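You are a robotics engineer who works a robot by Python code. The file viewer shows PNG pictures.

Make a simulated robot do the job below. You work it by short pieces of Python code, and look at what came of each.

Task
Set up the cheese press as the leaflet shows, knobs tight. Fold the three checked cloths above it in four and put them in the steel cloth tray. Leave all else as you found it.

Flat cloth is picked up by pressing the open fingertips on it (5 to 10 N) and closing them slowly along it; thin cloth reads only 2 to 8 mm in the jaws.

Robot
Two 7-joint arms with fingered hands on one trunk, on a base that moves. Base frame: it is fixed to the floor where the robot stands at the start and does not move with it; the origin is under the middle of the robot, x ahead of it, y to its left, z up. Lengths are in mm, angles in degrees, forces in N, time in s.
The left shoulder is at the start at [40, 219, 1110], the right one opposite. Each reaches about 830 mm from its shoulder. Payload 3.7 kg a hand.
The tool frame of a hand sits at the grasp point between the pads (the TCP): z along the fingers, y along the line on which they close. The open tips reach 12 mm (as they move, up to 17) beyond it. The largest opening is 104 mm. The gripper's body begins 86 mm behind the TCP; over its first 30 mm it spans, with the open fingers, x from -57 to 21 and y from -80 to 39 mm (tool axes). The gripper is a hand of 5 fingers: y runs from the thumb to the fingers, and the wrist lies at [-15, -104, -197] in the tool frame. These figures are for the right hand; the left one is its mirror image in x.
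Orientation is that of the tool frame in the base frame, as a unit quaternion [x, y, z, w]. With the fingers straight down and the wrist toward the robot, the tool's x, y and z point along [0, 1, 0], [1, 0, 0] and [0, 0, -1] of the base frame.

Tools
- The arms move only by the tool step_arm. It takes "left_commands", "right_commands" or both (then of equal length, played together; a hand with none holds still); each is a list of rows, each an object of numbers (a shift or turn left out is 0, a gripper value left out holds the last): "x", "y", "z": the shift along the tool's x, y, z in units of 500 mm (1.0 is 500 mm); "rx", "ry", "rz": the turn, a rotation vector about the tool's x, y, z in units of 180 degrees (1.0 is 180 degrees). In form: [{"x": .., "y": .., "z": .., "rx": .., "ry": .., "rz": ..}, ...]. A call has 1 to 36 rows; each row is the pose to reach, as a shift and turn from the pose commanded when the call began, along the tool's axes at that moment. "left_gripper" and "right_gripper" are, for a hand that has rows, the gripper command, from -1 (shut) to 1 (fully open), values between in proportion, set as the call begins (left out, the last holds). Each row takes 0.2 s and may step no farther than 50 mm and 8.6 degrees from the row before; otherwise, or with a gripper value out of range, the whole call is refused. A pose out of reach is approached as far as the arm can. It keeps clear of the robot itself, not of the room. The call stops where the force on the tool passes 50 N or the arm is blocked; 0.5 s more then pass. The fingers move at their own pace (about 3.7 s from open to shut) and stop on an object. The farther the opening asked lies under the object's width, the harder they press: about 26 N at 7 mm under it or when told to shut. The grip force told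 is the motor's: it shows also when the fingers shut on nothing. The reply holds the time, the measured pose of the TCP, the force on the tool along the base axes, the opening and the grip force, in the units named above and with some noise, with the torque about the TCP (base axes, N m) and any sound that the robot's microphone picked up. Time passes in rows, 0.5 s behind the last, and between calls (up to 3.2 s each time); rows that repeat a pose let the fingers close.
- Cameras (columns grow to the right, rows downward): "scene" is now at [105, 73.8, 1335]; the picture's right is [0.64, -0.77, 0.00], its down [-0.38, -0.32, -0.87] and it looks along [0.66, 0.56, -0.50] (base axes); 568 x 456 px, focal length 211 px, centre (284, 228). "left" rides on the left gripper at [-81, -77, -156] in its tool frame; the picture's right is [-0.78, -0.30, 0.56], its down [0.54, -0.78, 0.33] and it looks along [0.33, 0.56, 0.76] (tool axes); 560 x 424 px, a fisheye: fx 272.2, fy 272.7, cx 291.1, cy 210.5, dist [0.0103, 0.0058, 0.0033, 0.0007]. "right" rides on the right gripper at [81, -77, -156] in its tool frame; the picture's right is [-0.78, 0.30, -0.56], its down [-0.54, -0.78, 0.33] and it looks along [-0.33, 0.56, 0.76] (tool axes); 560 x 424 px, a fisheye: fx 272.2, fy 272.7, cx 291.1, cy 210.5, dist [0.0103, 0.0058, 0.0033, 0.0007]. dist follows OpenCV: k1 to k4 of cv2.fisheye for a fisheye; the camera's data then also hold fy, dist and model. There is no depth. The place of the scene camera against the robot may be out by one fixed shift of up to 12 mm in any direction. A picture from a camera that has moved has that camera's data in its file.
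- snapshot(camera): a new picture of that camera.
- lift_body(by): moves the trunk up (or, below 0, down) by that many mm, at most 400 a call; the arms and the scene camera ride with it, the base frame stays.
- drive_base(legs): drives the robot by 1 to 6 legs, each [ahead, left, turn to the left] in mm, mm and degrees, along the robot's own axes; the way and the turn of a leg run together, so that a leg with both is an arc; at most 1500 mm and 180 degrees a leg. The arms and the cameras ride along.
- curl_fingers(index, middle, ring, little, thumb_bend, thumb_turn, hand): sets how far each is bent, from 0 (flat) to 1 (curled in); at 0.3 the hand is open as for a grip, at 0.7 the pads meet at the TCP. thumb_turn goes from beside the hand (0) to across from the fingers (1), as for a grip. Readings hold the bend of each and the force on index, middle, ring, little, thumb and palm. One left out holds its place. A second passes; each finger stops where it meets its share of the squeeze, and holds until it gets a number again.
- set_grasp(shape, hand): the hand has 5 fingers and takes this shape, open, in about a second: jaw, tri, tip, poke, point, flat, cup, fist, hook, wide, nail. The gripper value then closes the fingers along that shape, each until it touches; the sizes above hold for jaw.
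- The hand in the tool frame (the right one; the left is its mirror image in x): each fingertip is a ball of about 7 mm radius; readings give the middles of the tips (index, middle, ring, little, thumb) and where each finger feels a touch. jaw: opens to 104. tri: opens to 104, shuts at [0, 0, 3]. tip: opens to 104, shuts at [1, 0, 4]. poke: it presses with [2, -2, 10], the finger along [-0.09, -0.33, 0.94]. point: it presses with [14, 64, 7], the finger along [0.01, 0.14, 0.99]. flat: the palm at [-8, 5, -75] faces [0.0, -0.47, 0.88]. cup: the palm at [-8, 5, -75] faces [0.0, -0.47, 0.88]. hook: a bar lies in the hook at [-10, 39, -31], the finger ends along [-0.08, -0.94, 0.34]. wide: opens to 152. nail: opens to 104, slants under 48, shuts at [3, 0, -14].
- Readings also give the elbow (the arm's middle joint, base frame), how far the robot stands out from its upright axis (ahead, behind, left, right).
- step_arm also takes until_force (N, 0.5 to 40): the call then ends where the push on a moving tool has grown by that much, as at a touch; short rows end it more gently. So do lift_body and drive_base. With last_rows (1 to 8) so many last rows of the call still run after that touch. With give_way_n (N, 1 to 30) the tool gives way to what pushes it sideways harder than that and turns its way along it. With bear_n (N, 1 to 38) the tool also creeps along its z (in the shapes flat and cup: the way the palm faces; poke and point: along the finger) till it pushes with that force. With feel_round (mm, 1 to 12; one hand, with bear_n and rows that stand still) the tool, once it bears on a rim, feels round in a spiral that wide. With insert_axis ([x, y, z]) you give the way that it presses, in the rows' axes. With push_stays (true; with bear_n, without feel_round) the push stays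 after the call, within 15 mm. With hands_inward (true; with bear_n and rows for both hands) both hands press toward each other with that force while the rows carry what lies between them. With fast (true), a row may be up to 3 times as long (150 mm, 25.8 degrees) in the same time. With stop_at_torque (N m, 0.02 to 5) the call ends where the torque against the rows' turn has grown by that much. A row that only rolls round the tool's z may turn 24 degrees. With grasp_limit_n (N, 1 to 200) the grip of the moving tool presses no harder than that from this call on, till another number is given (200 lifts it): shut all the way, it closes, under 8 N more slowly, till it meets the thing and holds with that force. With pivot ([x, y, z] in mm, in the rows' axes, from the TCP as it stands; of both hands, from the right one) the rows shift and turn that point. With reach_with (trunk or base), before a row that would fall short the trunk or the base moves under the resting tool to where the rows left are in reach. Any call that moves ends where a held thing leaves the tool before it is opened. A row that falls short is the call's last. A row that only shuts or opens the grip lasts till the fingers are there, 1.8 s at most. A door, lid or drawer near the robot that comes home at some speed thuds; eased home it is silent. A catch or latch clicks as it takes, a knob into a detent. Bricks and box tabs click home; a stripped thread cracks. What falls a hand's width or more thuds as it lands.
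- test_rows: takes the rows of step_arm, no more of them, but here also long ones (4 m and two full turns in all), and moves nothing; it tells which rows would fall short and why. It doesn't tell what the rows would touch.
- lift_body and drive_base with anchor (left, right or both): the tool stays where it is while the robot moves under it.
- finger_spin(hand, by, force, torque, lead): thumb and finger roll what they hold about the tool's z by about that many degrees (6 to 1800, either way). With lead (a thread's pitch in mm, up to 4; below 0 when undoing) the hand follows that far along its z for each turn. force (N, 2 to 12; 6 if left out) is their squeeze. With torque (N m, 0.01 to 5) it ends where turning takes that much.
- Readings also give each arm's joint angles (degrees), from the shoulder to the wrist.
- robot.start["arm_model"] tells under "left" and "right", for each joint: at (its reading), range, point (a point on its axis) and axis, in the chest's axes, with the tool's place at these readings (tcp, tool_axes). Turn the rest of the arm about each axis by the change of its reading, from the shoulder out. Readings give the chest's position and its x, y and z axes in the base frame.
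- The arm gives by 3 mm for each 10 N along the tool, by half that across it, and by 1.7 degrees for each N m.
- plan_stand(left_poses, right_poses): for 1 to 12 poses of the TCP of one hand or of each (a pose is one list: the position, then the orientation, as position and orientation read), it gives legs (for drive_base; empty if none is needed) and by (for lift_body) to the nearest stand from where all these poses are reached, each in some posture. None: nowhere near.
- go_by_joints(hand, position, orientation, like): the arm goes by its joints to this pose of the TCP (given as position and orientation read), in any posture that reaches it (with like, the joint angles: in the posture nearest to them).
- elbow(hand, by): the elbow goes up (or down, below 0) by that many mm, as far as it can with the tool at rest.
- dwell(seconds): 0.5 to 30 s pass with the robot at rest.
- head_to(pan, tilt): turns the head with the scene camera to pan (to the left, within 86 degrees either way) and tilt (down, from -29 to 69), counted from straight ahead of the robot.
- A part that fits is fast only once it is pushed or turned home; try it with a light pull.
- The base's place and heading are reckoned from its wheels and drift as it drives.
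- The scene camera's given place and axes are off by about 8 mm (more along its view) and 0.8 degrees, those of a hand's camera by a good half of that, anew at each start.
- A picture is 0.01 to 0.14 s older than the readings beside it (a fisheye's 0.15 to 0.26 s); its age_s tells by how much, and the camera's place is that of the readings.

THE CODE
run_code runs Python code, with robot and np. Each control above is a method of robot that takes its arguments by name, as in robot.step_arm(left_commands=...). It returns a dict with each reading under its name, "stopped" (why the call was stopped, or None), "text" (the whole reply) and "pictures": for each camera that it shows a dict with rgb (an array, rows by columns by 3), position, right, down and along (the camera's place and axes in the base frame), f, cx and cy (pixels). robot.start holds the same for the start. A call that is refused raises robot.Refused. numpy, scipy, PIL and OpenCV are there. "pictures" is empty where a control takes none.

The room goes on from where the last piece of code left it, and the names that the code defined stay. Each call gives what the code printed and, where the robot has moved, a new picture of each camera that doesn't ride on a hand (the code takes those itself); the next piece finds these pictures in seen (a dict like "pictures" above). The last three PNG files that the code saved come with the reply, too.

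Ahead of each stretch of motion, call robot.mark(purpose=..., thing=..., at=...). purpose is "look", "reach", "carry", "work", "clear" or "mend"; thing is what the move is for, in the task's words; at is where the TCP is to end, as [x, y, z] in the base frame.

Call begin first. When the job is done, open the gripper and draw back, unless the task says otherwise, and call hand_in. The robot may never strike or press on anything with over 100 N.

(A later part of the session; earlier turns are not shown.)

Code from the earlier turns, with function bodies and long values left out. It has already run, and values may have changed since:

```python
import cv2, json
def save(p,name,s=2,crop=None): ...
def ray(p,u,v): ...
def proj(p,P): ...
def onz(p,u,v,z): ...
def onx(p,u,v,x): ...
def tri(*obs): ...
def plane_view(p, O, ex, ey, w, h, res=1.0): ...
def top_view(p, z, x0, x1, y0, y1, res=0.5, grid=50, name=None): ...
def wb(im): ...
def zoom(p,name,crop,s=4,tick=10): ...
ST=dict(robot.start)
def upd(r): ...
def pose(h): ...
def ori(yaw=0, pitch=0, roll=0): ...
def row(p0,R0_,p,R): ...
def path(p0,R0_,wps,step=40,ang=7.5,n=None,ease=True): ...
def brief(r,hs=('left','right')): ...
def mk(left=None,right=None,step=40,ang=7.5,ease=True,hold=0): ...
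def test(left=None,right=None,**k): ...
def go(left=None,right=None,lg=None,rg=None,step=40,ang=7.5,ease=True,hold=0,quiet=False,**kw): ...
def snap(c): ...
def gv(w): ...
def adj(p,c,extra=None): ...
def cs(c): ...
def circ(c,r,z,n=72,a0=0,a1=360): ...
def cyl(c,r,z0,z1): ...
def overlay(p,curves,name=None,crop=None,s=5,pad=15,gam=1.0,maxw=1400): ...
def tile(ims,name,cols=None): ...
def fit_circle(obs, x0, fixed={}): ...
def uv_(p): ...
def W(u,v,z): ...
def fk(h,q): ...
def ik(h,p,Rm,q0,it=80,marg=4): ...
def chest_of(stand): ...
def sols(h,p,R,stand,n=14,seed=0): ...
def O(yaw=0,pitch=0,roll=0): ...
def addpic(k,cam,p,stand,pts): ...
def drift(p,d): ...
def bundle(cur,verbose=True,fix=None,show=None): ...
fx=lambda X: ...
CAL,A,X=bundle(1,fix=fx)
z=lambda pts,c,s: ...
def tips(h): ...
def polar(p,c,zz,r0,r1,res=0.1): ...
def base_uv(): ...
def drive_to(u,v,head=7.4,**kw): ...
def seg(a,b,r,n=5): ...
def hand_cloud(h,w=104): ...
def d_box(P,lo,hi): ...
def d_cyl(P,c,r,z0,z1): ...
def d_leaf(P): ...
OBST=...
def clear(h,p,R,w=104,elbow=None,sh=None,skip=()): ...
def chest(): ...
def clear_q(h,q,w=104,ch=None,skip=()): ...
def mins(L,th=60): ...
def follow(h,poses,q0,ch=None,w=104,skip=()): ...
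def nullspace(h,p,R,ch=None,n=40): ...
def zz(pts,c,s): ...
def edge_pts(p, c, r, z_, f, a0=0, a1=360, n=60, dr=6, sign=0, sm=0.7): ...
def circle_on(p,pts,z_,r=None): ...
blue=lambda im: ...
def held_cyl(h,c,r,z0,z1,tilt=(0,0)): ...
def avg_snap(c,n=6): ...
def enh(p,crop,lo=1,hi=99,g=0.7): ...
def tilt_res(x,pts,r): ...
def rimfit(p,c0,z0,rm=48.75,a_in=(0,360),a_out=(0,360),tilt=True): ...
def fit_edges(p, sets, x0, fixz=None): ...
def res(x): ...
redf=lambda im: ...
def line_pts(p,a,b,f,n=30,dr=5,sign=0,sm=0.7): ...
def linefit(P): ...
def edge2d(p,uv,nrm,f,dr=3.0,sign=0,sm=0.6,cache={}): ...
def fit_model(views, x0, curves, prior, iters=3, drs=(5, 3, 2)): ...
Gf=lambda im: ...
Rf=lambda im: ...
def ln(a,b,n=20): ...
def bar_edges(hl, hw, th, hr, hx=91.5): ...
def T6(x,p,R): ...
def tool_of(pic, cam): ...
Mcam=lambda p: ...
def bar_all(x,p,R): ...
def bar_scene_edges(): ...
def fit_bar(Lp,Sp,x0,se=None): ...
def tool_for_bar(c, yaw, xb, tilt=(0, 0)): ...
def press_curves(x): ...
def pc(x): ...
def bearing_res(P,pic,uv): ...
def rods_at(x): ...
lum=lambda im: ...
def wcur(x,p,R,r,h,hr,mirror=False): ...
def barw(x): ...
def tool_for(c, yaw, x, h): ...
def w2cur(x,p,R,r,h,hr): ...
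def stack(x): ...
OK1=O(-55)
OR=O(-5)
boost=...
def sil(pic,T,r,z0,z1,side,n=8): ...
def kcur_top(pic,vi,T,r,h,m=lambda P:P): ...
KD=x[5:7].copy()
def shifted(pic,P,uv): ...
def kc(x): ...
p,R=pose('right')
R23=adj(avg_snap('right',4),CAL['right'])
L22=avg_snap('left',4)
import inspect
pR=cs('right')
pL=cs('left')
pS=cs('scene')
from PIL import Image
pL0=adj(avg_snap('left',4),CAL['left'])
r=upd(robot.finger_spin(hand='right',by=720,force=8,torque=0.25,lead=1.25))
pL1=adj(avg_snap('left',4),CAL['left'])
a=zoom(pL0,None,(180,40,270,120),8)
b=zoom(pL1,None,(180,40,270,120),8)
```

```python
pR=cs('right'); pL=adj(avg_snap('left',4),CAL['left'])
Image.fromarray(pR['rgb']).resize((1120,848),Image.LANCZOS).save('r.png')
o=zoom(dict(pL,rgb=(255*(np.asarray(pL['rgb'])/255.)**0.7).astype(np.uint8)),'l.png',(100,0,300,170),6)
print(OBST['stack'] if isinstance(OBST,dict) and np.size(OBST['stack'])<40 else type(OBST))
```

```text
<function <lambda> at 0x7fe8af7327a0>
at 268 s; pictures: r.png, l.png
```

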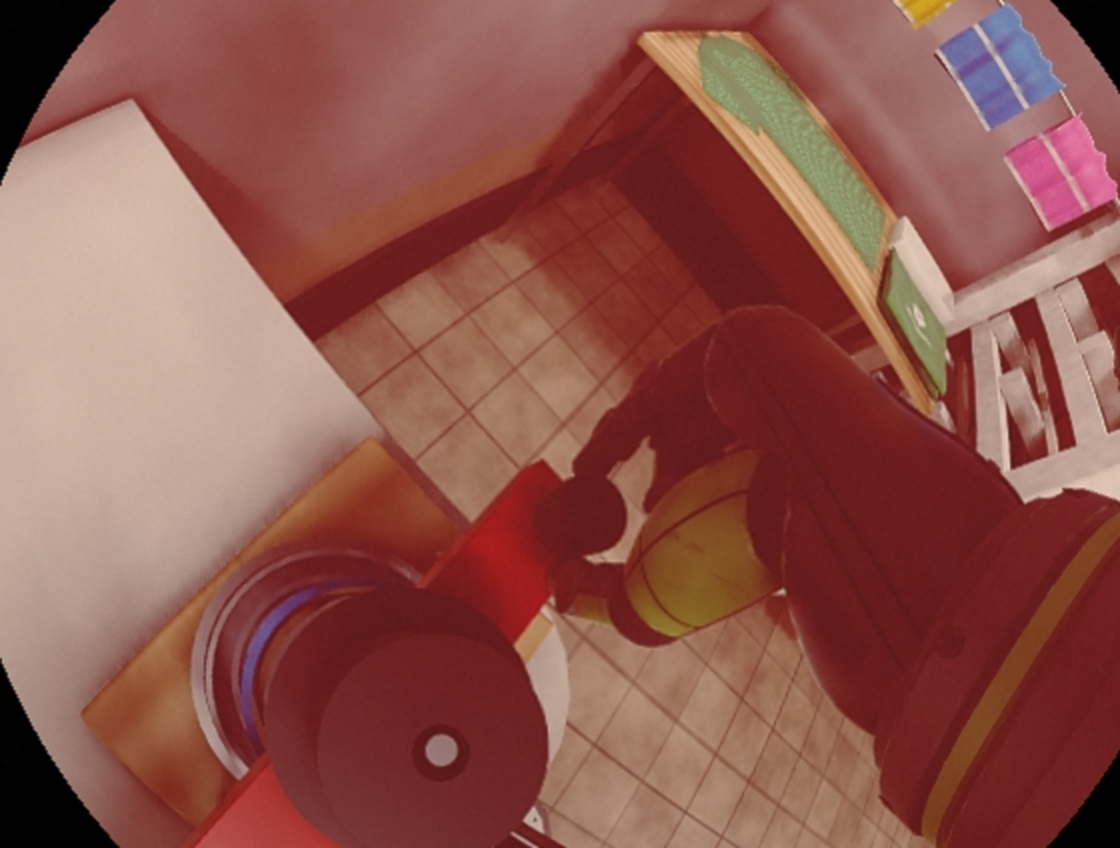

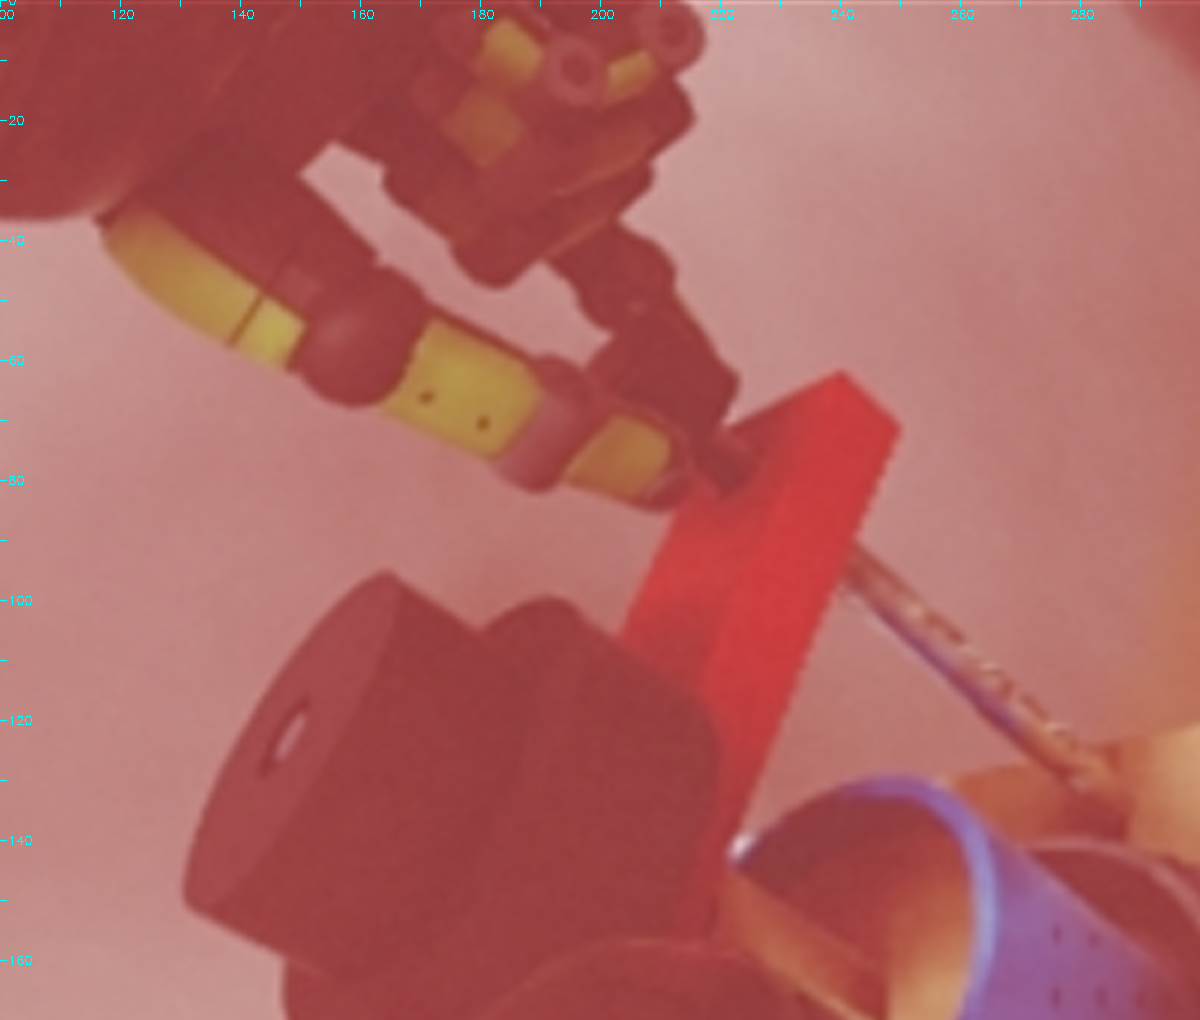

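```python
p,R=pose('right')
robot.mark(purpose='work',thing='right knob',at=p.tolist())
rows=[{'rz':0}]*4+[{'rz':(2.0*i)/180} for i in range(1,16)]
r=upd(robot.step_arm(right_commands=rows,right_gripper=gv(12),grasp_limit_n=26,stop_at_torque=0.3))
print(r['stopped']); 
for k in r:
    if k.startswith('right') : print(k,r[k])
print((pose('right')[1]*R.inv()).as_rotvec(degrees=True), [l for l in r['text'].split('\n') if 'sound' in l or 'heard' in l])
```

```text
None
right_position [547.1, 99.5, 1015.9]
right_orientation [0.999, -0.044, 0.004, -0.001]
right_contact_force [-2.2, 1.7, 0.3]
right_torque [-0.06, -0.06, 0.31]
right_grip_width 20.2
right_gripper_force 25.3
right_shape tip
right_bend [0.64, 1.0, 1.0, 1.0, 0.62, 1.0]
right_finger forces [22.4, 0.1, 0.0, 0.0, 24.1, 0.1]
right_fingertips [[2.0, 14.8, 2.5], [-8.5, -1.3, -58.6], [-24.5, -3.2, -66.2], [-36.3, -6.5, -71.1], [-1.9, -18.0, 1.7]]
right_touch [[2.0, 12.2, 2.9], None, None, None, [-1.7, -14.1, 1.1]]
right_joint angles [113.9, 35.6, -118.8, 103.3, -85.0, 107.6, -17.2]
right_elbow [412.9, -47.1, 1297.9]
right joints allow a turn about the tool's z of [210.0, -140.0]
[ -0.11568515   0.04944701 -29.39364071] []
at 275 s; pictures: scene
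```

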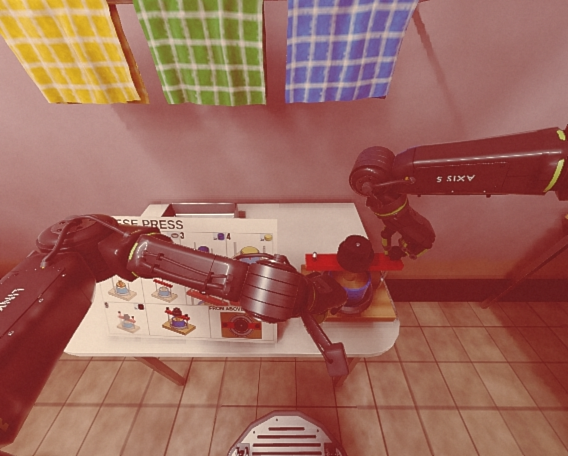

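```python
p,R=pose('right')
rows=[{'rz':(2.0*i)/180} for i in range(1,10)]
r=upd(robot.step_arm(right_commands=rows,stop_at_torque=0.08))
print(r['stopped']); 
for k in ['right_position','right_contact_force','right_torque','right_grip_width','right_finger forces','right_fingertips','right_touch']: print(k,r[k])
print((pose('right')[1]*R.inv()).as_rotvec(degrees=True), [l for l in r['text'].split('\n') if 'sound' in l or 'heard' in l])
```

```text
stopped in row 5 (right hand): the torque grew by the amount asked; the commanded pose is now the measured one
right_position [547.3, 99.7, 1015.8]
right_contact_force [-0.8, 0.2, 0.5]
right_torque [-0.04, 0.03, 0.33]
right_grip_width 20.0
right_finger forces [25.2, 0.0, 0.0, 0.0, 25.3, 0.0]
right_fingertips [[3.0, 15.7, 4.3], [-8.5, -1.3, -58.6], [-24.5, -3.2, -66.2], [-36.3, -6.5, -71.1], [-1.9, -18.0, 1.7]]
right_touch [[1.8, 12.2, 4.0], None, None, None, [-0.6, -14.6, 2.2]]
[ 0.14527623  0.11397362 -6.31968792] []
at 276 s; pictures: scene
```

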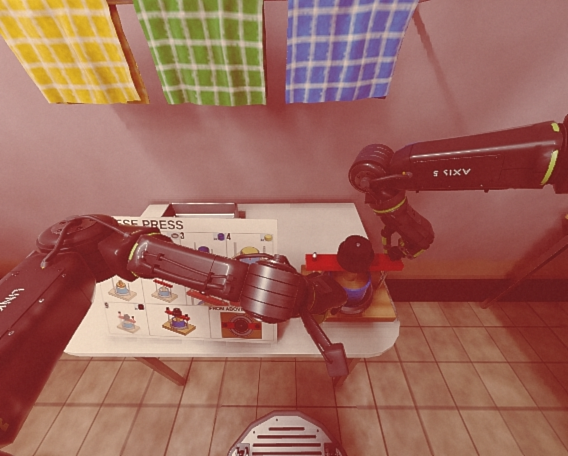

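```python
for z in (861,866): 
    k=onz(pL,349,278,z); print(z,k,uv_(k))
print(list(ST.keys()))
def campose(h,p,R):
    sx=1 if h=='right' else -1
    o=p+R.apply([81*sx,-77,-156])
    rt=R.apply([-0.78,0.30*sx,-0.56*sx]); dn=R.apply([-0.54*sx,-0.78,0.33]); al=R.apply([-0.33*sx,0.56,0.76])
    return dict(pR if h=='right' else pL,position=o,right=rt,down=dn,along=al)
tipL=W(553,214,1018)
for (u,v,z,yaw,pit,rol) in [(560,10,1085,10,0,0),(600,-10,1075,15,0,0),(620,0,1070,20,0,20),(620,0,1070,20,0,-20),(640,20,1050,25,0,-30),(640,20,1050,25,0,30)]:
    p=W(u,v,z);R=O(yaw,pit,rol); c=campose('right',p,R); d=c['position']-tipL
    f=follow('right',path(*pose('right'),[(pose('right')[0]+[0,0,50],pose('right')[1]),(p,R)]) if False else [(p,R)],ST['right_joint angles'])
    print((u,v,z,yaw,pit,rol),uv_(c['position']).round(),proj(c,tipL[None]).round(),np.linalg.norm(d).round(),np.degrees(np.arcsin(d[2]/np.linalg.norm(d))).round(),R.apply([0,0,1]).round(2),f)
```

```text
861 [400.31988551 260.18128428 861.        ] [430.5 206.5 861. ]
866 [398.11267429 260.23688427 866.        ] [428.3 206.8 866. ]
['stopped', 'text', 'clock', 'left_position', 'left_orientation', 'left_contact_force', 'left_torque', 'left_grip_width', 'left_gripper_force', 'left_shape', 'left_bend', 'left_finger forces', 'left_fingertips', 'left_joint angles', 'left_elbow', 'right_position', 'right_orientation', 'right_contact_force', 'right_torque', 'right_grip_width', 'right_gripper_force', 'right_shape', 'right_bend', 'right_finger forces', 'right_fingertips', 'right_joint angles', 'right_elbow', 'trunk travel left (down, up)', 'robot x, y, heading', 'stands out', 'chest position', 'chest axes', 'head pan, tilt', 'pictures', 'arm_model', "left joints allow a turn about the tool's z of", "right joints allow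 a turn about the tool's z of", 'left_mean force', 'right_mean force', 'right_touch', 'stopped in row 5 (right hand)', 'stopped in row 6 (right hand)', 'stopped in row 7 (right hand)', 'left_touch', 'stopped in row 8 (right hand)', 'stopped in row 19 (left hand)', 'stopped in row 16 (right hand)', 'stopped in row 3 (left hand)', 'stopped in row 10 (left hand)', 'the right tool went since the first touch', 'fingers rolled', 'strokes']
(560, 10, 1085, 10, 0, 0) [ 470.   76. 1241.] [[ 81. 128.]] 275.0 54.0 [ 0.  0. -1.] {'q': array([ 134.,   71., -123.,  123.,  -99.,   62., -136.]), 'err': np.float64(0.002), 'margin': 21, 'clear': {}}
(600, -10, 1075, 15, 0, 0) [ 505.   48. 1231.] [[ 49. 118.]] 274.0 51.0 [ 0.  0. -1.] {'q': array([ 131.,   68., -125.,  112.,  -93.,   55., -150.]), 'err': np.float64(0.0), 'margin': 22, 'clear': {}}
(620, 0, 1070, 20, 0, 20) [ 540.   -5. 1244.] [[ 81. 176.]] 315.0 46.0 [-0.16  0.3  -0.94] {'q': array([ 100.,   70.,  -93.,   97.,  -72.,   57., -170.]), 'err': np.float64(0.002), 'margin': 2, 'clear': {'rodR': 59}}
(620, 0, 1070, 20, 0, -20) [ 503.   95. 1189.] [[34. 41.]] 214.0 53.0 [ 0.16 -0.3  -0.94] {'q': array([ 133.,   57., -131.,  116., -111.,   57., -142.]), 'err': np.float64(0.0), 'margin': 16, 'clear': {}}
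(640, 20, 1050, 25, 0, -30) [ 508.  122. 1145.] [[ 47. -11.]] 163.0 51.0 [ 0.27 -0.42 -0.87] {'q': array([ 132.,   47., -137.,  117., -122.,   55., -135.]), 'err': np.float64(0.0), 'margin': 10, 'clear': {'rodR': 44, 'bar': 43}}
(640, 20, 1050, 25, 0, 30) [ 574.  -20. 1226.] [[ 95. 197.]] 313.0 42.0 [-0.27  0.42 -0.87] {'q': array([  52.,   51.,  -26.,   89.,  -90.,   82., -170.]), 'err': np.float64(0.053), 'margin': 2, 'clear': {'rodR': 35, 'bar': 43}}
at 276 s; pictures: none, as the robot has not moved
```

```python
p,R=pose('right'); pl,Rl=pose('left')
robot.mark(purpose='clear',thing='right knob',at=W(570,10,1085).tolist())
r=go(right=[(p+[0,0,0.2],R)],rg=gv(36),hold=2,quiet=True); print(r['right_grip_width'],r['right_contact_force'],r['right_torque'])
wr=[(p+[0,0,30],R),(p+[0,0,60],O(-85)),(W(570,10,1085),O(0))]
wl=[(W(429.5,206.6,884),OK1)]
print(follow('right',path(p,R,wr),ST['right_joint angles'],w=36), follow('left',path(pl,Rl,wl),ST['left_joint angles'],w=46))
robot.mark(purpose='reach',thing='left knob',at=wl[0][0].tolist())
r=go(right=wr,left=wl)
L30=adj(avg_snap('left',3),CAL['left']); R30=adj(avg_snap('right',3),CAL['right'])
zoom(L30,'l.png',(240,190,380,330),7)
Image.fromarray(R30['rgb'].astype(np.uint8)).resize((1120,848),Image.LANCZOS).save('r.png')
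```

```text
38.0 [0.0, 0.2, 0.3] [-0.01, 0.0, 0.01]
{'q': array([ 129.,   68., -118.,  123., -104.,   68., -123.]), 'err': np.float64(0.002), 'margin': 6, 'clear': {'rodR': 9, 'stack': 19, 'bar': 26}} {'q': array([  73.,   18., -100.,  123.,   37.,  -65.,   60.]), 'err': np.float64(0.0), 'margin': 18, 'clear': {'leaflet': 48, 'rodL': 59, 'table': 24, 'base': 5, 'stack': 34, 'bar': 41}}
t 281.8 stopped: None
left p [399.9, 260.3, 883.5] y [ 0.67 -0.74  0.  ] z [-0. -0. -1.] F [0.4, -0.4, 0.0] T [0.06, 0.05, -0.02] w 45.8 gf 0.0 ff [0.0, 0.1, 0.0, 0.1, 0.0, 0.1] q [72.2, 18.0, -98.9, 122.7, 36.8, -65.6, 59.2] el [367.0, 640.9, 1101.8]
right p [564.3, 82.3, 1085.6] y [ 0.99  0.13 -0.  ] z [-0. -0. -1.] F [0.1, 0.3, 0.3] T [-0.05, 0.04, -0.01] w 38.0 gf 0.0 ff [0.0, 0.0, 0.0, 0.0, 0.0, 0.1] q [129.4, 68.5, -118.0, 122.5, -103.9, 68.0, -123.5] el [289.0, -182.0, 1276.0]
  >> left joints allow a turn about the tool's z of: [220.0, -110.0]
  >> right joints allow a turn about the tool's z of: [320.0, -30.0]
at 282 s; pictures: scene, l.png, r.png
```

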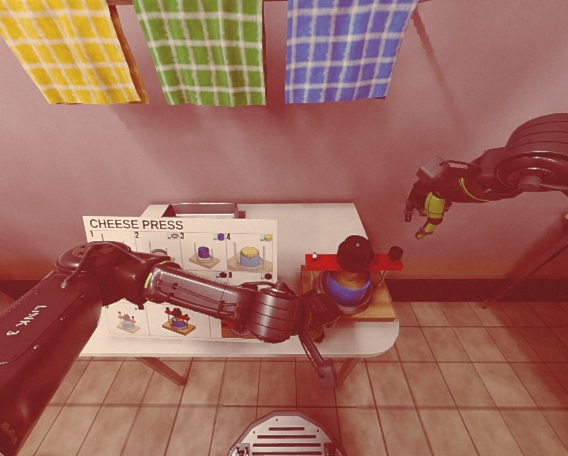

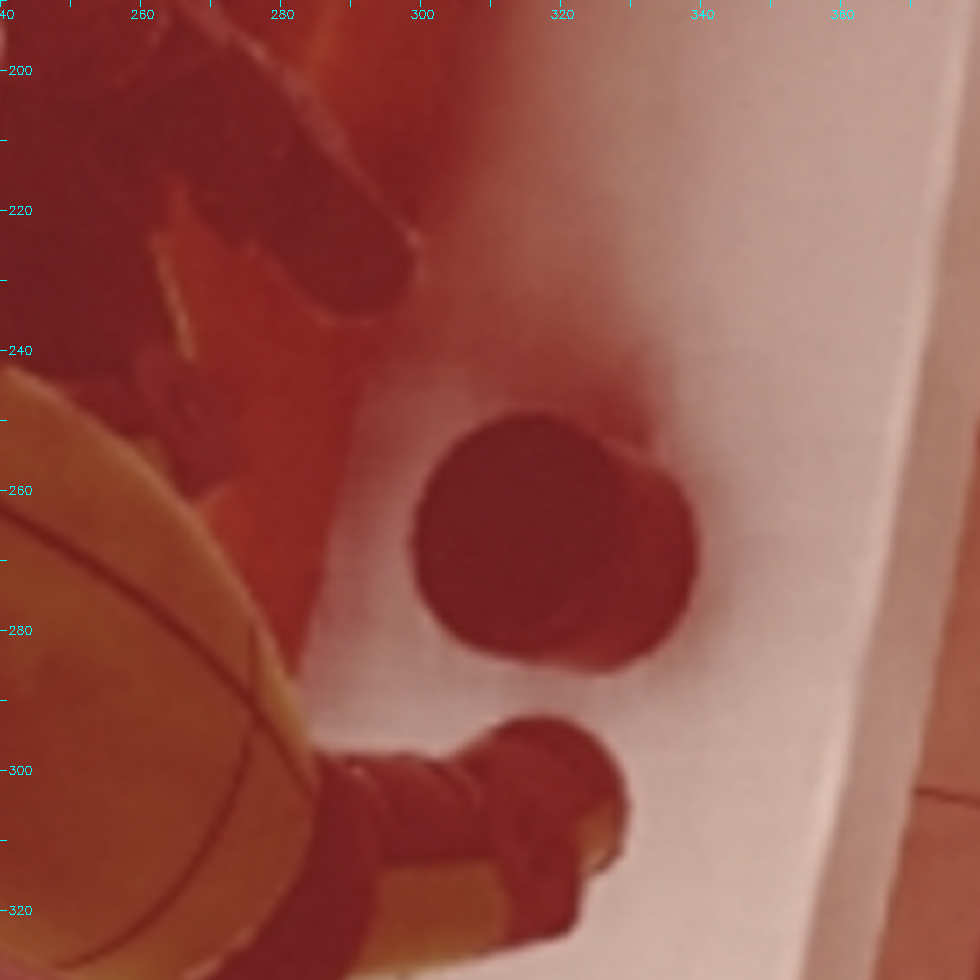

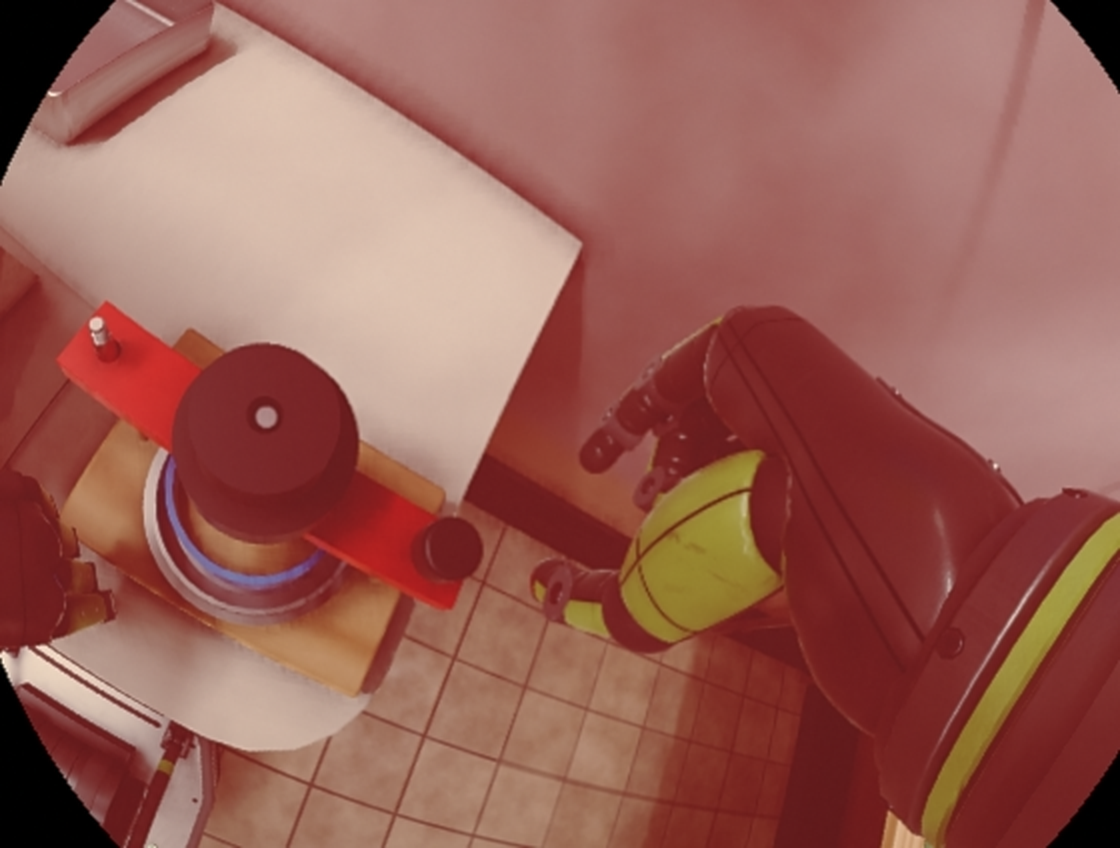

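```python
Xk,e=tri((pL,349,278),(L30,316,266.8)); print(Xk,e,uv_(Xk))
pl,Rl=pose('left'); print('in tool',Rl.inv().apply(Xk-pl))
for z in (861,864,867):
    k=onz(L30,316,266.8,z); print(z,uv_(k),Rl.inv().apply(k-pl))
k=onz(L30,316,266.8,864)
t=np.array(ST['left_fingertips']); T=pl+Rl.apply(t[[0,4]])
def sph(p,c,r):
    d=c-p['position']; d/=np.linalg.norm(d); a=np.cross(d,[0,0,1]); a/=np.linalg.norm(a); b=np.cross(d,a); th=np.linspace(0,2*np.pi,24)
    return c+r*(np.outer(np.cos(th),a)+np.outer(np.sin(th),b))
overlay(L30,[circ(k[:2],13.5,864,30),circ(k[:2],13.5,844,30),sph(L30,T[0],7),sph(L30,T[1],7)],'l.png',crop=(260,200,360,330),s=8,gam=0.6)
```

```text
[399.1 260.1 863.8] [0.1, 0.1] [429.3 206.5 863.8]
in tool [-0.63859215 -0.39885813 19.70287066]
861 [430.9 206.2 861. ] [ 0.50583787  0.81730334 22.49831825]
864 [429.1 206.5 864. ] [-0.8084532  -0.43885403 19.50360775]
867 [427.3 206.8 867. ] [-2.12274426 -1.69501141 16.50889725]
at 282 s; pictures: l.png
```

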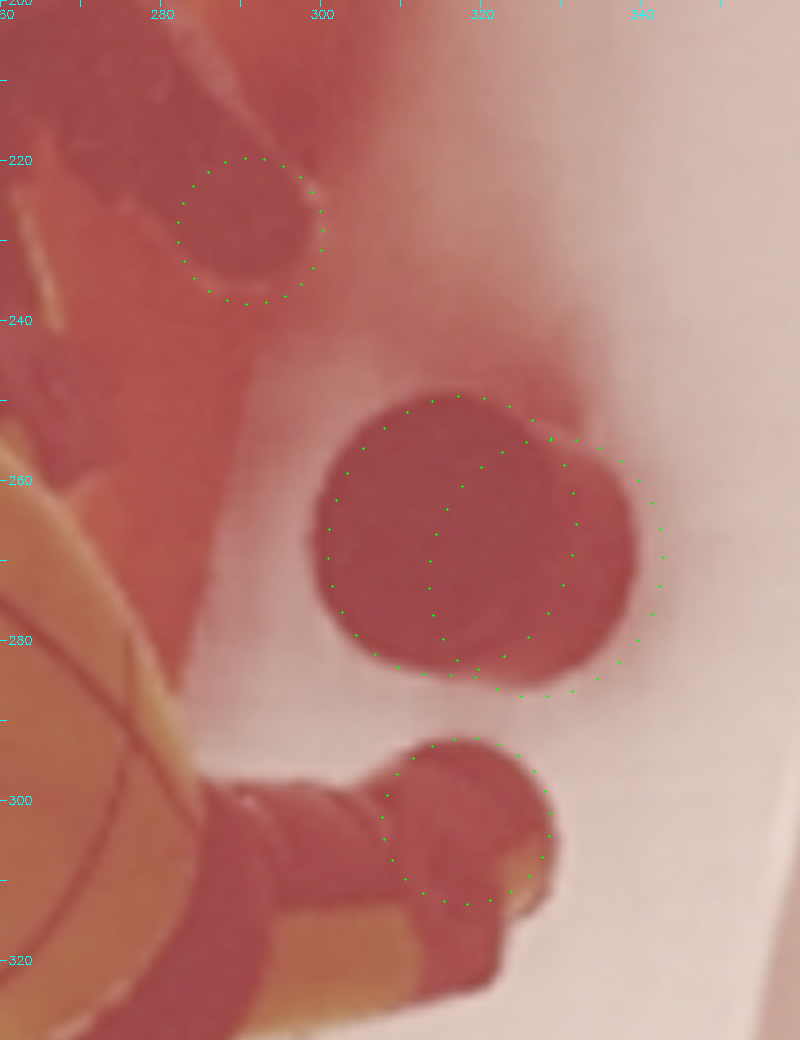

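```python
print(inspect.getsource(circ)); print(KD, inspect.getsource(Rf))
def kcur_tab(x):
    out=[]
    for vi,pic in enumerate((pL,L30)):
        T=lambda P:np.asarray(P)+np.array([x[0],x[1],x[2]])
        r,h=x[3],x[4]
        out+=[(vi,circ(x[:2],r,x[2]+h-.3,16,-75,75),Rf),(vi,circ(x[:2],r-.3,x[2]+.6,14,115,245),Rf)]
    return out
x,e=fit_model([pL,L30],[400,260,845,13.5,19],kcur_tab,lambda x:[(x[3]-13.5)/1.0],drs=(3,2,2)); print(x.round(2),e,uv_(x[:3]))
print('in tool',Rl.inv().apply(x[:3]-pl))
a=overlay(L30,[c[1] for c in kcur_tab(x) if c[0]==1],None,crop=(285,240,355,300),s=10,gam=0.6)
b=overlay(pL,[c[1] for c in kcur_tab(x) if c[0]==0],None,crop=(315,250,385,310),s=10,gam=0.6)
Image.fromarray(np.hstack([a,b])).save('l.png'); K1=x.copy()
```

```text
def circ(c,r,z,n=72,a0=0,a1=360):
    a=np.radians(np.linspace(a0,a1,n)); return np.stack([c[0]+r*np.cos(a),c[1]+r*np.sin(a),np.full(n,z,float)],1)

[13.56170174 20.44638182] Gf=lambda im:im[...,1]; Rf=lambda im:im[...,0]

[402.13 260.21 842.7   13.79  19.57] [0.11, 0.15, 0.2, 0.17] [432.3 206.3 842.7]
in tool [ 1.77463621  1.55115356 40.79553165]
at 282 s; pictures: l.png
```

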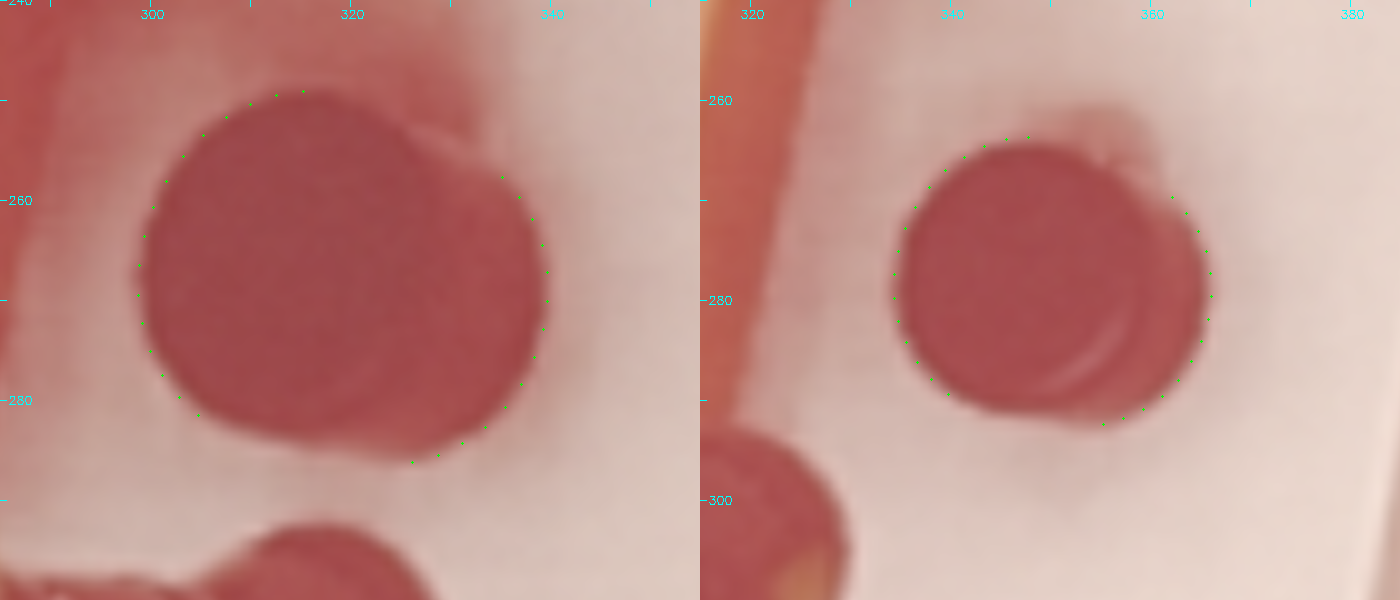

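```python
tgt=np.array([402.1,260.2,856.0])+OK1.apply([0.2,0.5,0])
robot.mark(purpose='reach',thing='left knob',at=tgt.tolist())
r=go(left=[(tgt+[0,0,15],OK1),(tgt,OK1)],lg=gv(40),step=8,until_force=2.5)
if not r['stopped']:
    L31=cs('left')
    r=go(left=[(tgt,OK1)],lg=gv(14),hold=5,grasp_limit_n=8); print(r['left_fingertips'],r.get('left_touch'))
L32=adj(avg_snap('left',3),CAL['left'])
zoom(dict(L32,rgb=(255*(np.asarray(L32['rgb'])/255.)**0.6).astype(np.uint8)),'l.png',(250,210,350,320),9)
```

```text
t 284.1 stopped: None
left p [402.9, 259.2, 856.0] y [ 0.67 -0.74 -0.  ] z [ 0.    0.01 -1.  ] F [0.2, -0.3, 0.2] T [0.07, 0.04, -0.01] w 41.4 gf 0.0 ff [0.1, 0.0, 0.1, 0.1, 0.1, 0.0] q [70.0, 17.3, -101.7, 119.8, 33.0, -63.4, 59.4] el [363.9, 637.2, 1090.1]
  >> left joints allow a turn about the tool's z of: [40.0, -120.0]
t 285.8 stopped: None
left p [402.6, 260.1, 856.1] y [ 0.67 -0.74  0.  ] z [ 0. -0. -1.] F [0.2, -0.1, 0.0] T [0.03, 0.03, -0.02] w 24.5 gf 8.4 ff [6.1, 0.0, 0.1, 0.1, 6.3, 0.0] q [69.8, 17.8, -101.6, 120.0, 32.6, -63.0, 59.5] el [363.0, 640.0, 1088.9]
  >> left joints allow a turn about the tool's z of: [40.0, -120.0]
[[-0.2, 19.3, 4.6], [8.8, -2.5, -55.9], [25.1, -7.1, -64.8], [35.9, -6.9, -69.2], [0.5, -19.0, 3.6]] [[0.4, 14.1, 2.8], None, None, None, [0.6, -13.2, 2.7]]
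at 286 s; pictures: scene, l.png
```

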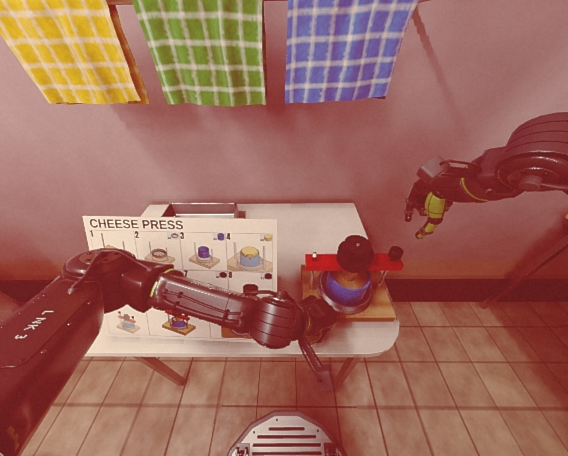

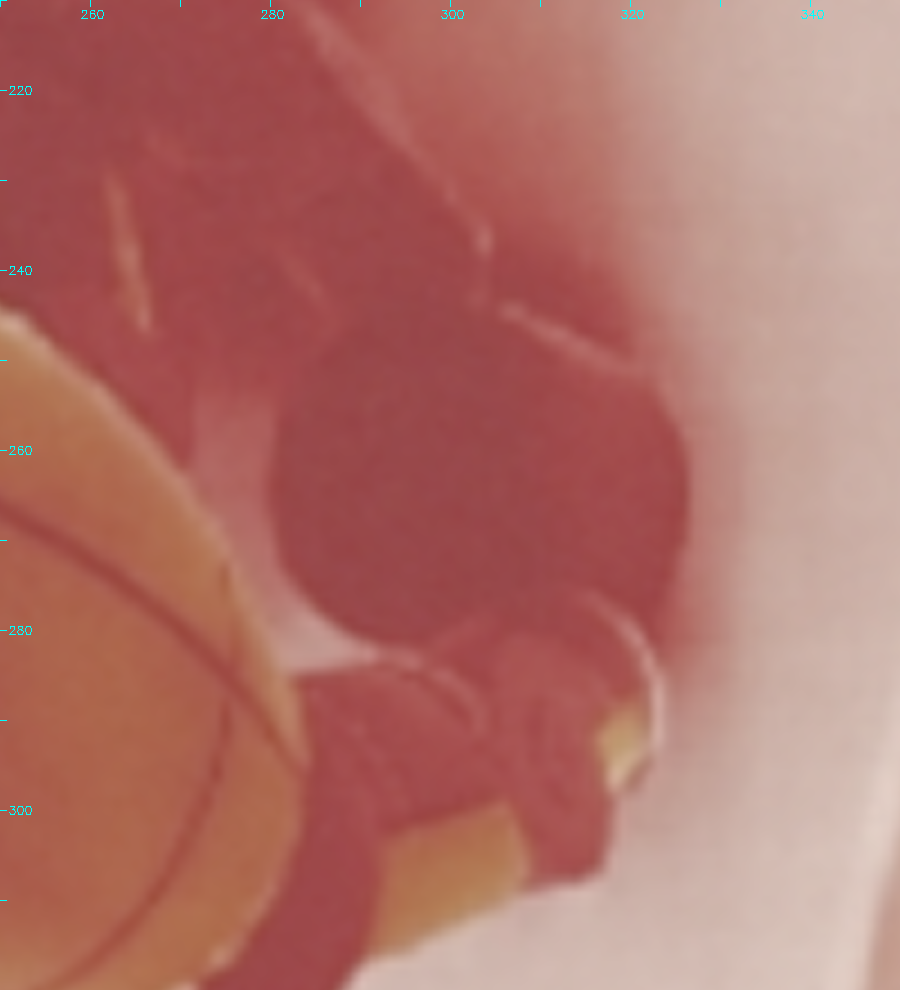

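```python
pl,Rl=pose('left')
wl=[(pl+[0,0,40],OK1),(W(440,207,1000),O(-53)),(W(490,211,1052),O(-50)),(W(553,214,1050),O(-48))]
f=follow('left',path(pl,Rl,wl),ST['left_joint angles'],w=27); print(f)
print(test(left=wl)['text'][:300])
for yaw in (0,-10,-20,-30,-40,-50,-60,-70,-80,-90,-100,-120):
    print(yaw,follow('left',path(W(553,214,1050),O(-48),[(W(553,214,1017),O(yaw))]),f['q'],w=30))
```

```text
{'q': array([ 91.,  19., -82., 107.,  69., -69.,  43.]), 'err': np.float64(0.0), 'margin': 17, 'clear': {'leaflet': 48, 'rodL': 21, 'table': 16, 'base': 1, 'stack': 23, 'bar': 37}}
8 rows: every row is in reach
left fingertips at the last pose, as now bent (base frame): [[535.0, 271.0, 1045.0], [525.0, 292.0, 1105.0], [532.0, 307.0, 1113.0], [539.0, 315.0, 1118.0], [506.0, 296.0, 1047.0]]
every row is in reach
left fingertips at the last pose, as now bent (base frame): [[535.0, 271.0, 1045.0], [525.0, 292.0, 1105.0], [532.0, 307.0, 1113.0], [539.0, 315.0, 1118.0], [506.0, 296.0, 1047.0]]
0 {'q': array([ 91.,   7., -88., 105.,  55., -97.,  96.]), 'err': np.float64(0.001), 'margin': 18, 'clear': {'leaflet': 29, 'leafback': 50, 'rodL': 5, 'stack': 23, 'bar': 5}}
-10 {'q': array([ 91.,  10., -88., 108.,  54., -90.,  87.]), 'err': np.float64(0.002), 'margin': 25, 'clear': {'leaflet': 34, 'leafback': 54, 'rodL': 6, 'stack': 23, 'bar': 5}}
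-20 {'q': array([ 90.,  13., -87., 109.,  55., -84.,  77.]), 'err': np.float64(0.002), 'margin': 31, 'clear': {'leaflet': 35, 'leafback': 59, 'rodL': 7, 'stack': 22, 'bar': 5}}
-30 {'q': array([ 89.,  16., -86., 109.,  57., -77.,  66.]), 'err': np.float64(0.002), 'margin': 35, 'clear': {'leaflet': 36, 'rodL': 8, 'stack': 21, 'bar': 5}}
-40 {'q': array([ 89.,  18., -85., 108.,  61., -71.,  54.]), 'err': np.float64(0.0), 'margin': 36, 'clear': {'leaflet': 36, 'rodL': 8, 'stack': 18, 'bar': 5}}
-50 {'q': array([ 88.,  20., -84., 107.,  66., -66.,  41.]), 'err': np.float64(0.0), 'margin': 37, 'clear': {'leaflet': 35, 'rodL': 7, 'stack': 15, 'bar': 5}}
-60 {'q': array([ 87.,  21., -83., 104.,  73., -62.,  26.]), 'err': np.float64(0.0), 'margin': 38, 'clear': {'leaflet': 28, 'rodL': 6, 'stack': 12, 'bar': 5}}
-70 {'q': array([ 86.,  21., -82., 101.,  81., -60.,  11.]), 'err': np.float64(0.0), 'margin': 38, 'clear': {'leaflet': 22, 'rodL': 4, 'stack': 11, 'bar': 5}}
-80 {'q': array([ 85.,  20., -80.,  97.,  89., -61.,  -5.]), 'err': np.float64(0.002), 'margin': 38, 'clear': {'leaflet': 18, 'rodL': 3, 'stack': 11, 'bar': 5}}
-90 {'q': array([ 84.,  19., -79.,  92.,  96., -64., -19.]), 'err': np.float64(0.0), 'margin': 38, 'clear': {'leaflet': 16, 'rodL': 2, 'stack': 12, 'bar': 5}}
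-100 {'q': array([ 83.,  17., -77.,  87., 102., -68., -33.]), 'err': np.float64(0.0), 'margin': 38, 'clear': {'leaflet': 18, 'rodL': 2, 'stack': 11, 'bar': 5}}
-120 {'q': array([ 82.,  11., -75.,  76., 110., -80., -57.]), 'err': np.float64(0.0), 'margin': 34, 'clear': {'leaflet': 26, 'rodL': 1, 'stack': 4, 'bar': 5}}
at 286 s; pictures: scene
```

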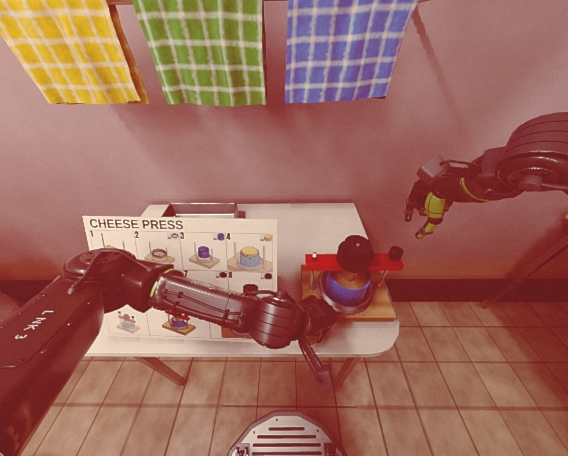

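```python
OL=O(-35)
wl=[(pl+[-1,0,40],OK1),(W(438,207,1000),O(-48)),(W(490,211,1058),O(-41)),(W(553,214,1058),OL)]
print(follow('left',path(pl,Rl,wl),ST['left_joint angles'],w=27))
robot.mark(purpose='carry',thing='left knob',at=W(553,214,1022).tolist())
r=go(left=wl,step=35)
L33=adj(avg_snap('left',4),CAL['left']); R33=adj(avg_snap('right',4),CAL['right'])
g=lambda p,gam=0.65:dict(p,rgb=(255*(np.asarray(p['rgb'])/255.)**gam).astype(np.uint8))
zoom(g(L33),'l.png',(260,215,370,315),9); zoom(g(R33),'r.png',(0,110,100,210),9)
```

```text
{'q': array([ 91.,  17., -81., 108.,  63., -78.,  58.]), 'err': np.float64(0.0), 'margin': 16, 'clear': {'leaflet': 47, 'rodL': 26, 'table': 14, 'base': 0, 'stack': 25, 'bar': 39}}
t 288.2 stopped: None
left p [521.2, 283.4, 1057.9] y [ 0.89 -0.47 -0.01] z [-0.  0. -1.] F [-0.1, -0.2, -0.1] T [0.03, 0.0, 0.01] w 24.4 gf 7.6 ff [6.3, 0.0, 0.0, 0.0, 6.2, 0.0] q [90.5, 15.9, -80.0, 107.6, 62.7, -79.0, 57.3] el [387.1, 632.0, 1208.0]
  >> left joints allow a turn about the tool's z of: [150.0, -130.0]
at 288 s; pictures: scene, l.png, r.png
```

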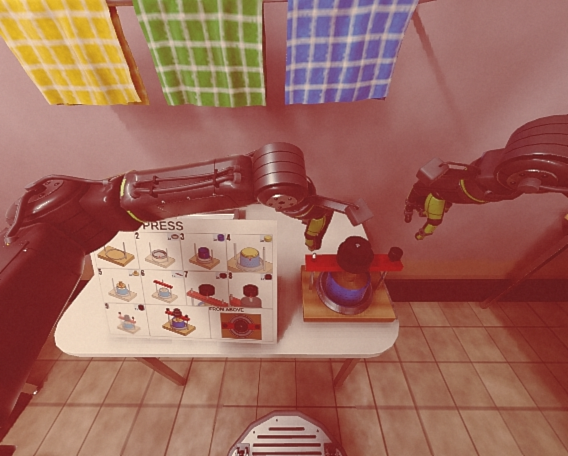

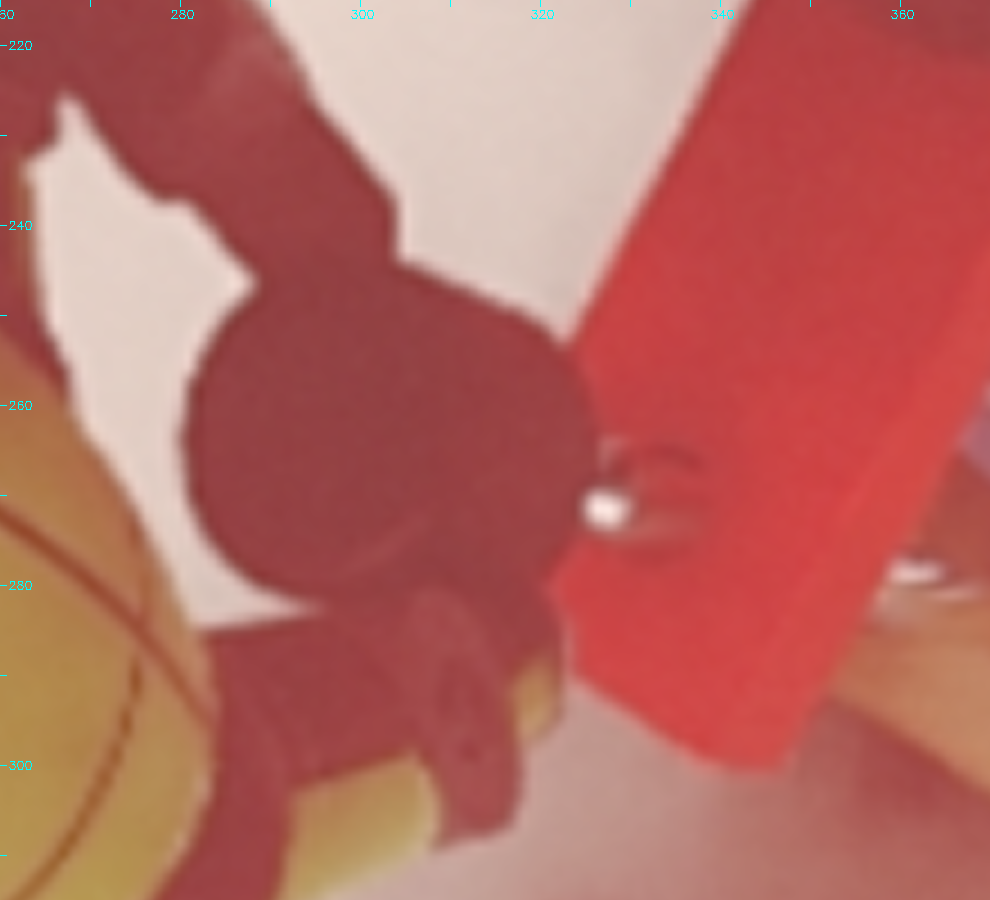

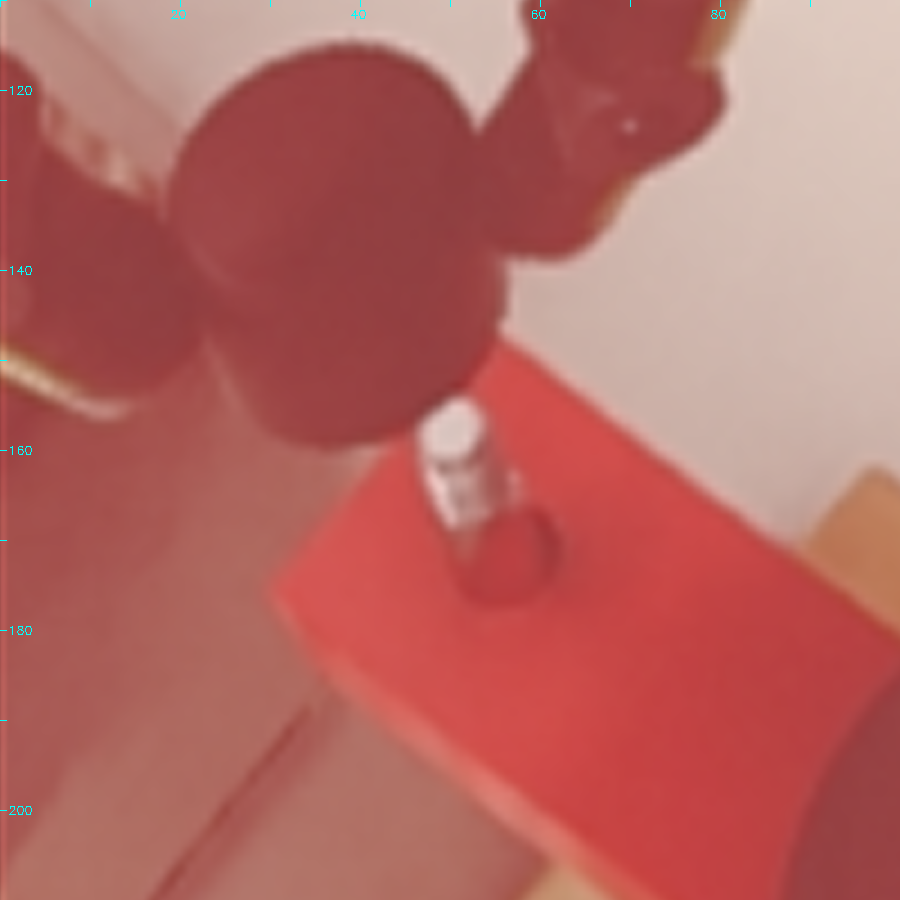

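```python
def upright(p,c,z0,z1,half=25,res=8,gam=0.6,lines=()):
    d=(c-p['position'])*[1,1,0]; d/=np.linalg.norm(d); e=np.array([d[1],-d[0],0])
    ss=np.arange(-half,half,1/res); zz=np.arange(z1,z0,-1/res); S,Z=np.meshgrid(ss,zz)
    P=c*[1,1,0]+S[...,None]*e+Z[...,None]*np.array([0,0,1.])
    uv=proj(p,P.reshape(-1,3)).reshape(S.shape+(2,)).astype(np.float32)
    o=cv2.remap(np.asarray(p['rgb']).astype(np.float32),uv[...,0],uv[...,1],cv2.INTER_CUBIC)
    o=(255*(np.clip(o,0,255)/255.)**gam).astype(np.uint8); raw=o.copy()
    for s in range(-half,half+1,5):
        x=int((s+half)*res); cv2.line(o,(x,0),(x,8),(0,255,255),1); cv2.putText(o,str(s),(x-8,22),0,0.35,(0,255,255),1)
    for z in range(int(np.ceil(z0/10))*10,int(z1),10):
        y=int((z1-z)*res); cv2.line(o,(0,y),(8,y),(0,255,255),1); cv2.putText(o,str(z),(10,y+4),0,0.35,(0,255,255),1)
    for s in lines:
        x=int(round((s+half)*res)); o[::6,x]=(0,255,0)
    return o,e,raw
c=pose('left')[0]
a,eL,rawL=upright(L33,c,965,1090,res=9,lines=(-13.6,0,13.6)); b,eR,rawR=upright(R33,c,965,1090,res=9,lines=(-13.6,0,13.6))
Image.fromarray(np.hstack([a,b])).save('l.png'); print(eL,eR)
```

```text
[ 0.32131931 -0.94697091  0.        ] [ 0.93719785 -0.34879822  0.        ]
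at 288 s; pictures: l.png
```

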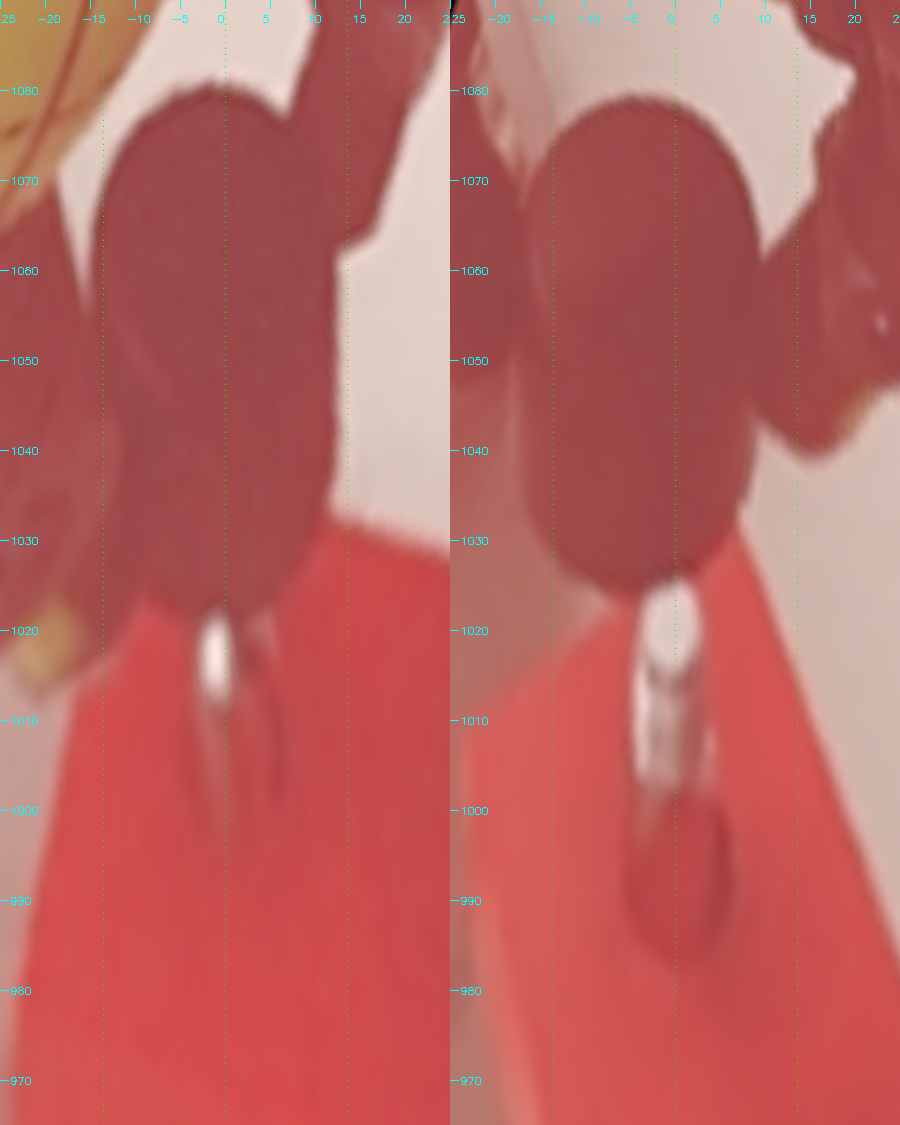

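```python
pl,Rl=pose('left'); tgt=pl+np.array([3.45,-1.05,-19])
r=go(left=[(tgt,OL)],step=8,hold=1)
L34=adj(avg_snap('left',4),CAL['left']); R34=adj(avg_snap('right',4),CAL['right'])
c=pose('left')[0]
a,eL,rawL=upright(L34,c,965,1070,res=10,lines=(-13.6,0,13.6)); b,eR,rawR=upright(R34,c,965,1070,res=10,lines=(-13.6,0,13.6))
Image.fromarray(np.hstack([a,b])).save('l.png'); print(eL,eR,tgt)
```

```text
t 289.7 stopped: None
left p [524.0, 281.4, 1038.2] y [ 0.88 -0.47 -0.  ] z [-0. -0. -1.] F [0.1, -0.1, -0.1] T [0.03, 0.01, -0.01] w 24.4 gf 8.5 ff [6.2, 0.0, 0.0, 0.0, 6.3, 0.0] q [89.6, 16.1, -82.3, 107.5, 60.9, -76.5, 58.2] el [387.0, 632.9, 1199.0]
  >> left joints allow a turn about the tool's z of: [150.0, -130.0]
[ 0.30903646 -0.95105019  0.        ] [ 0.92737675 -0.37412881  0.        ] [ 524.65  282.35 1038.9 ]
at 290 s; pictures: scene, l.png
```

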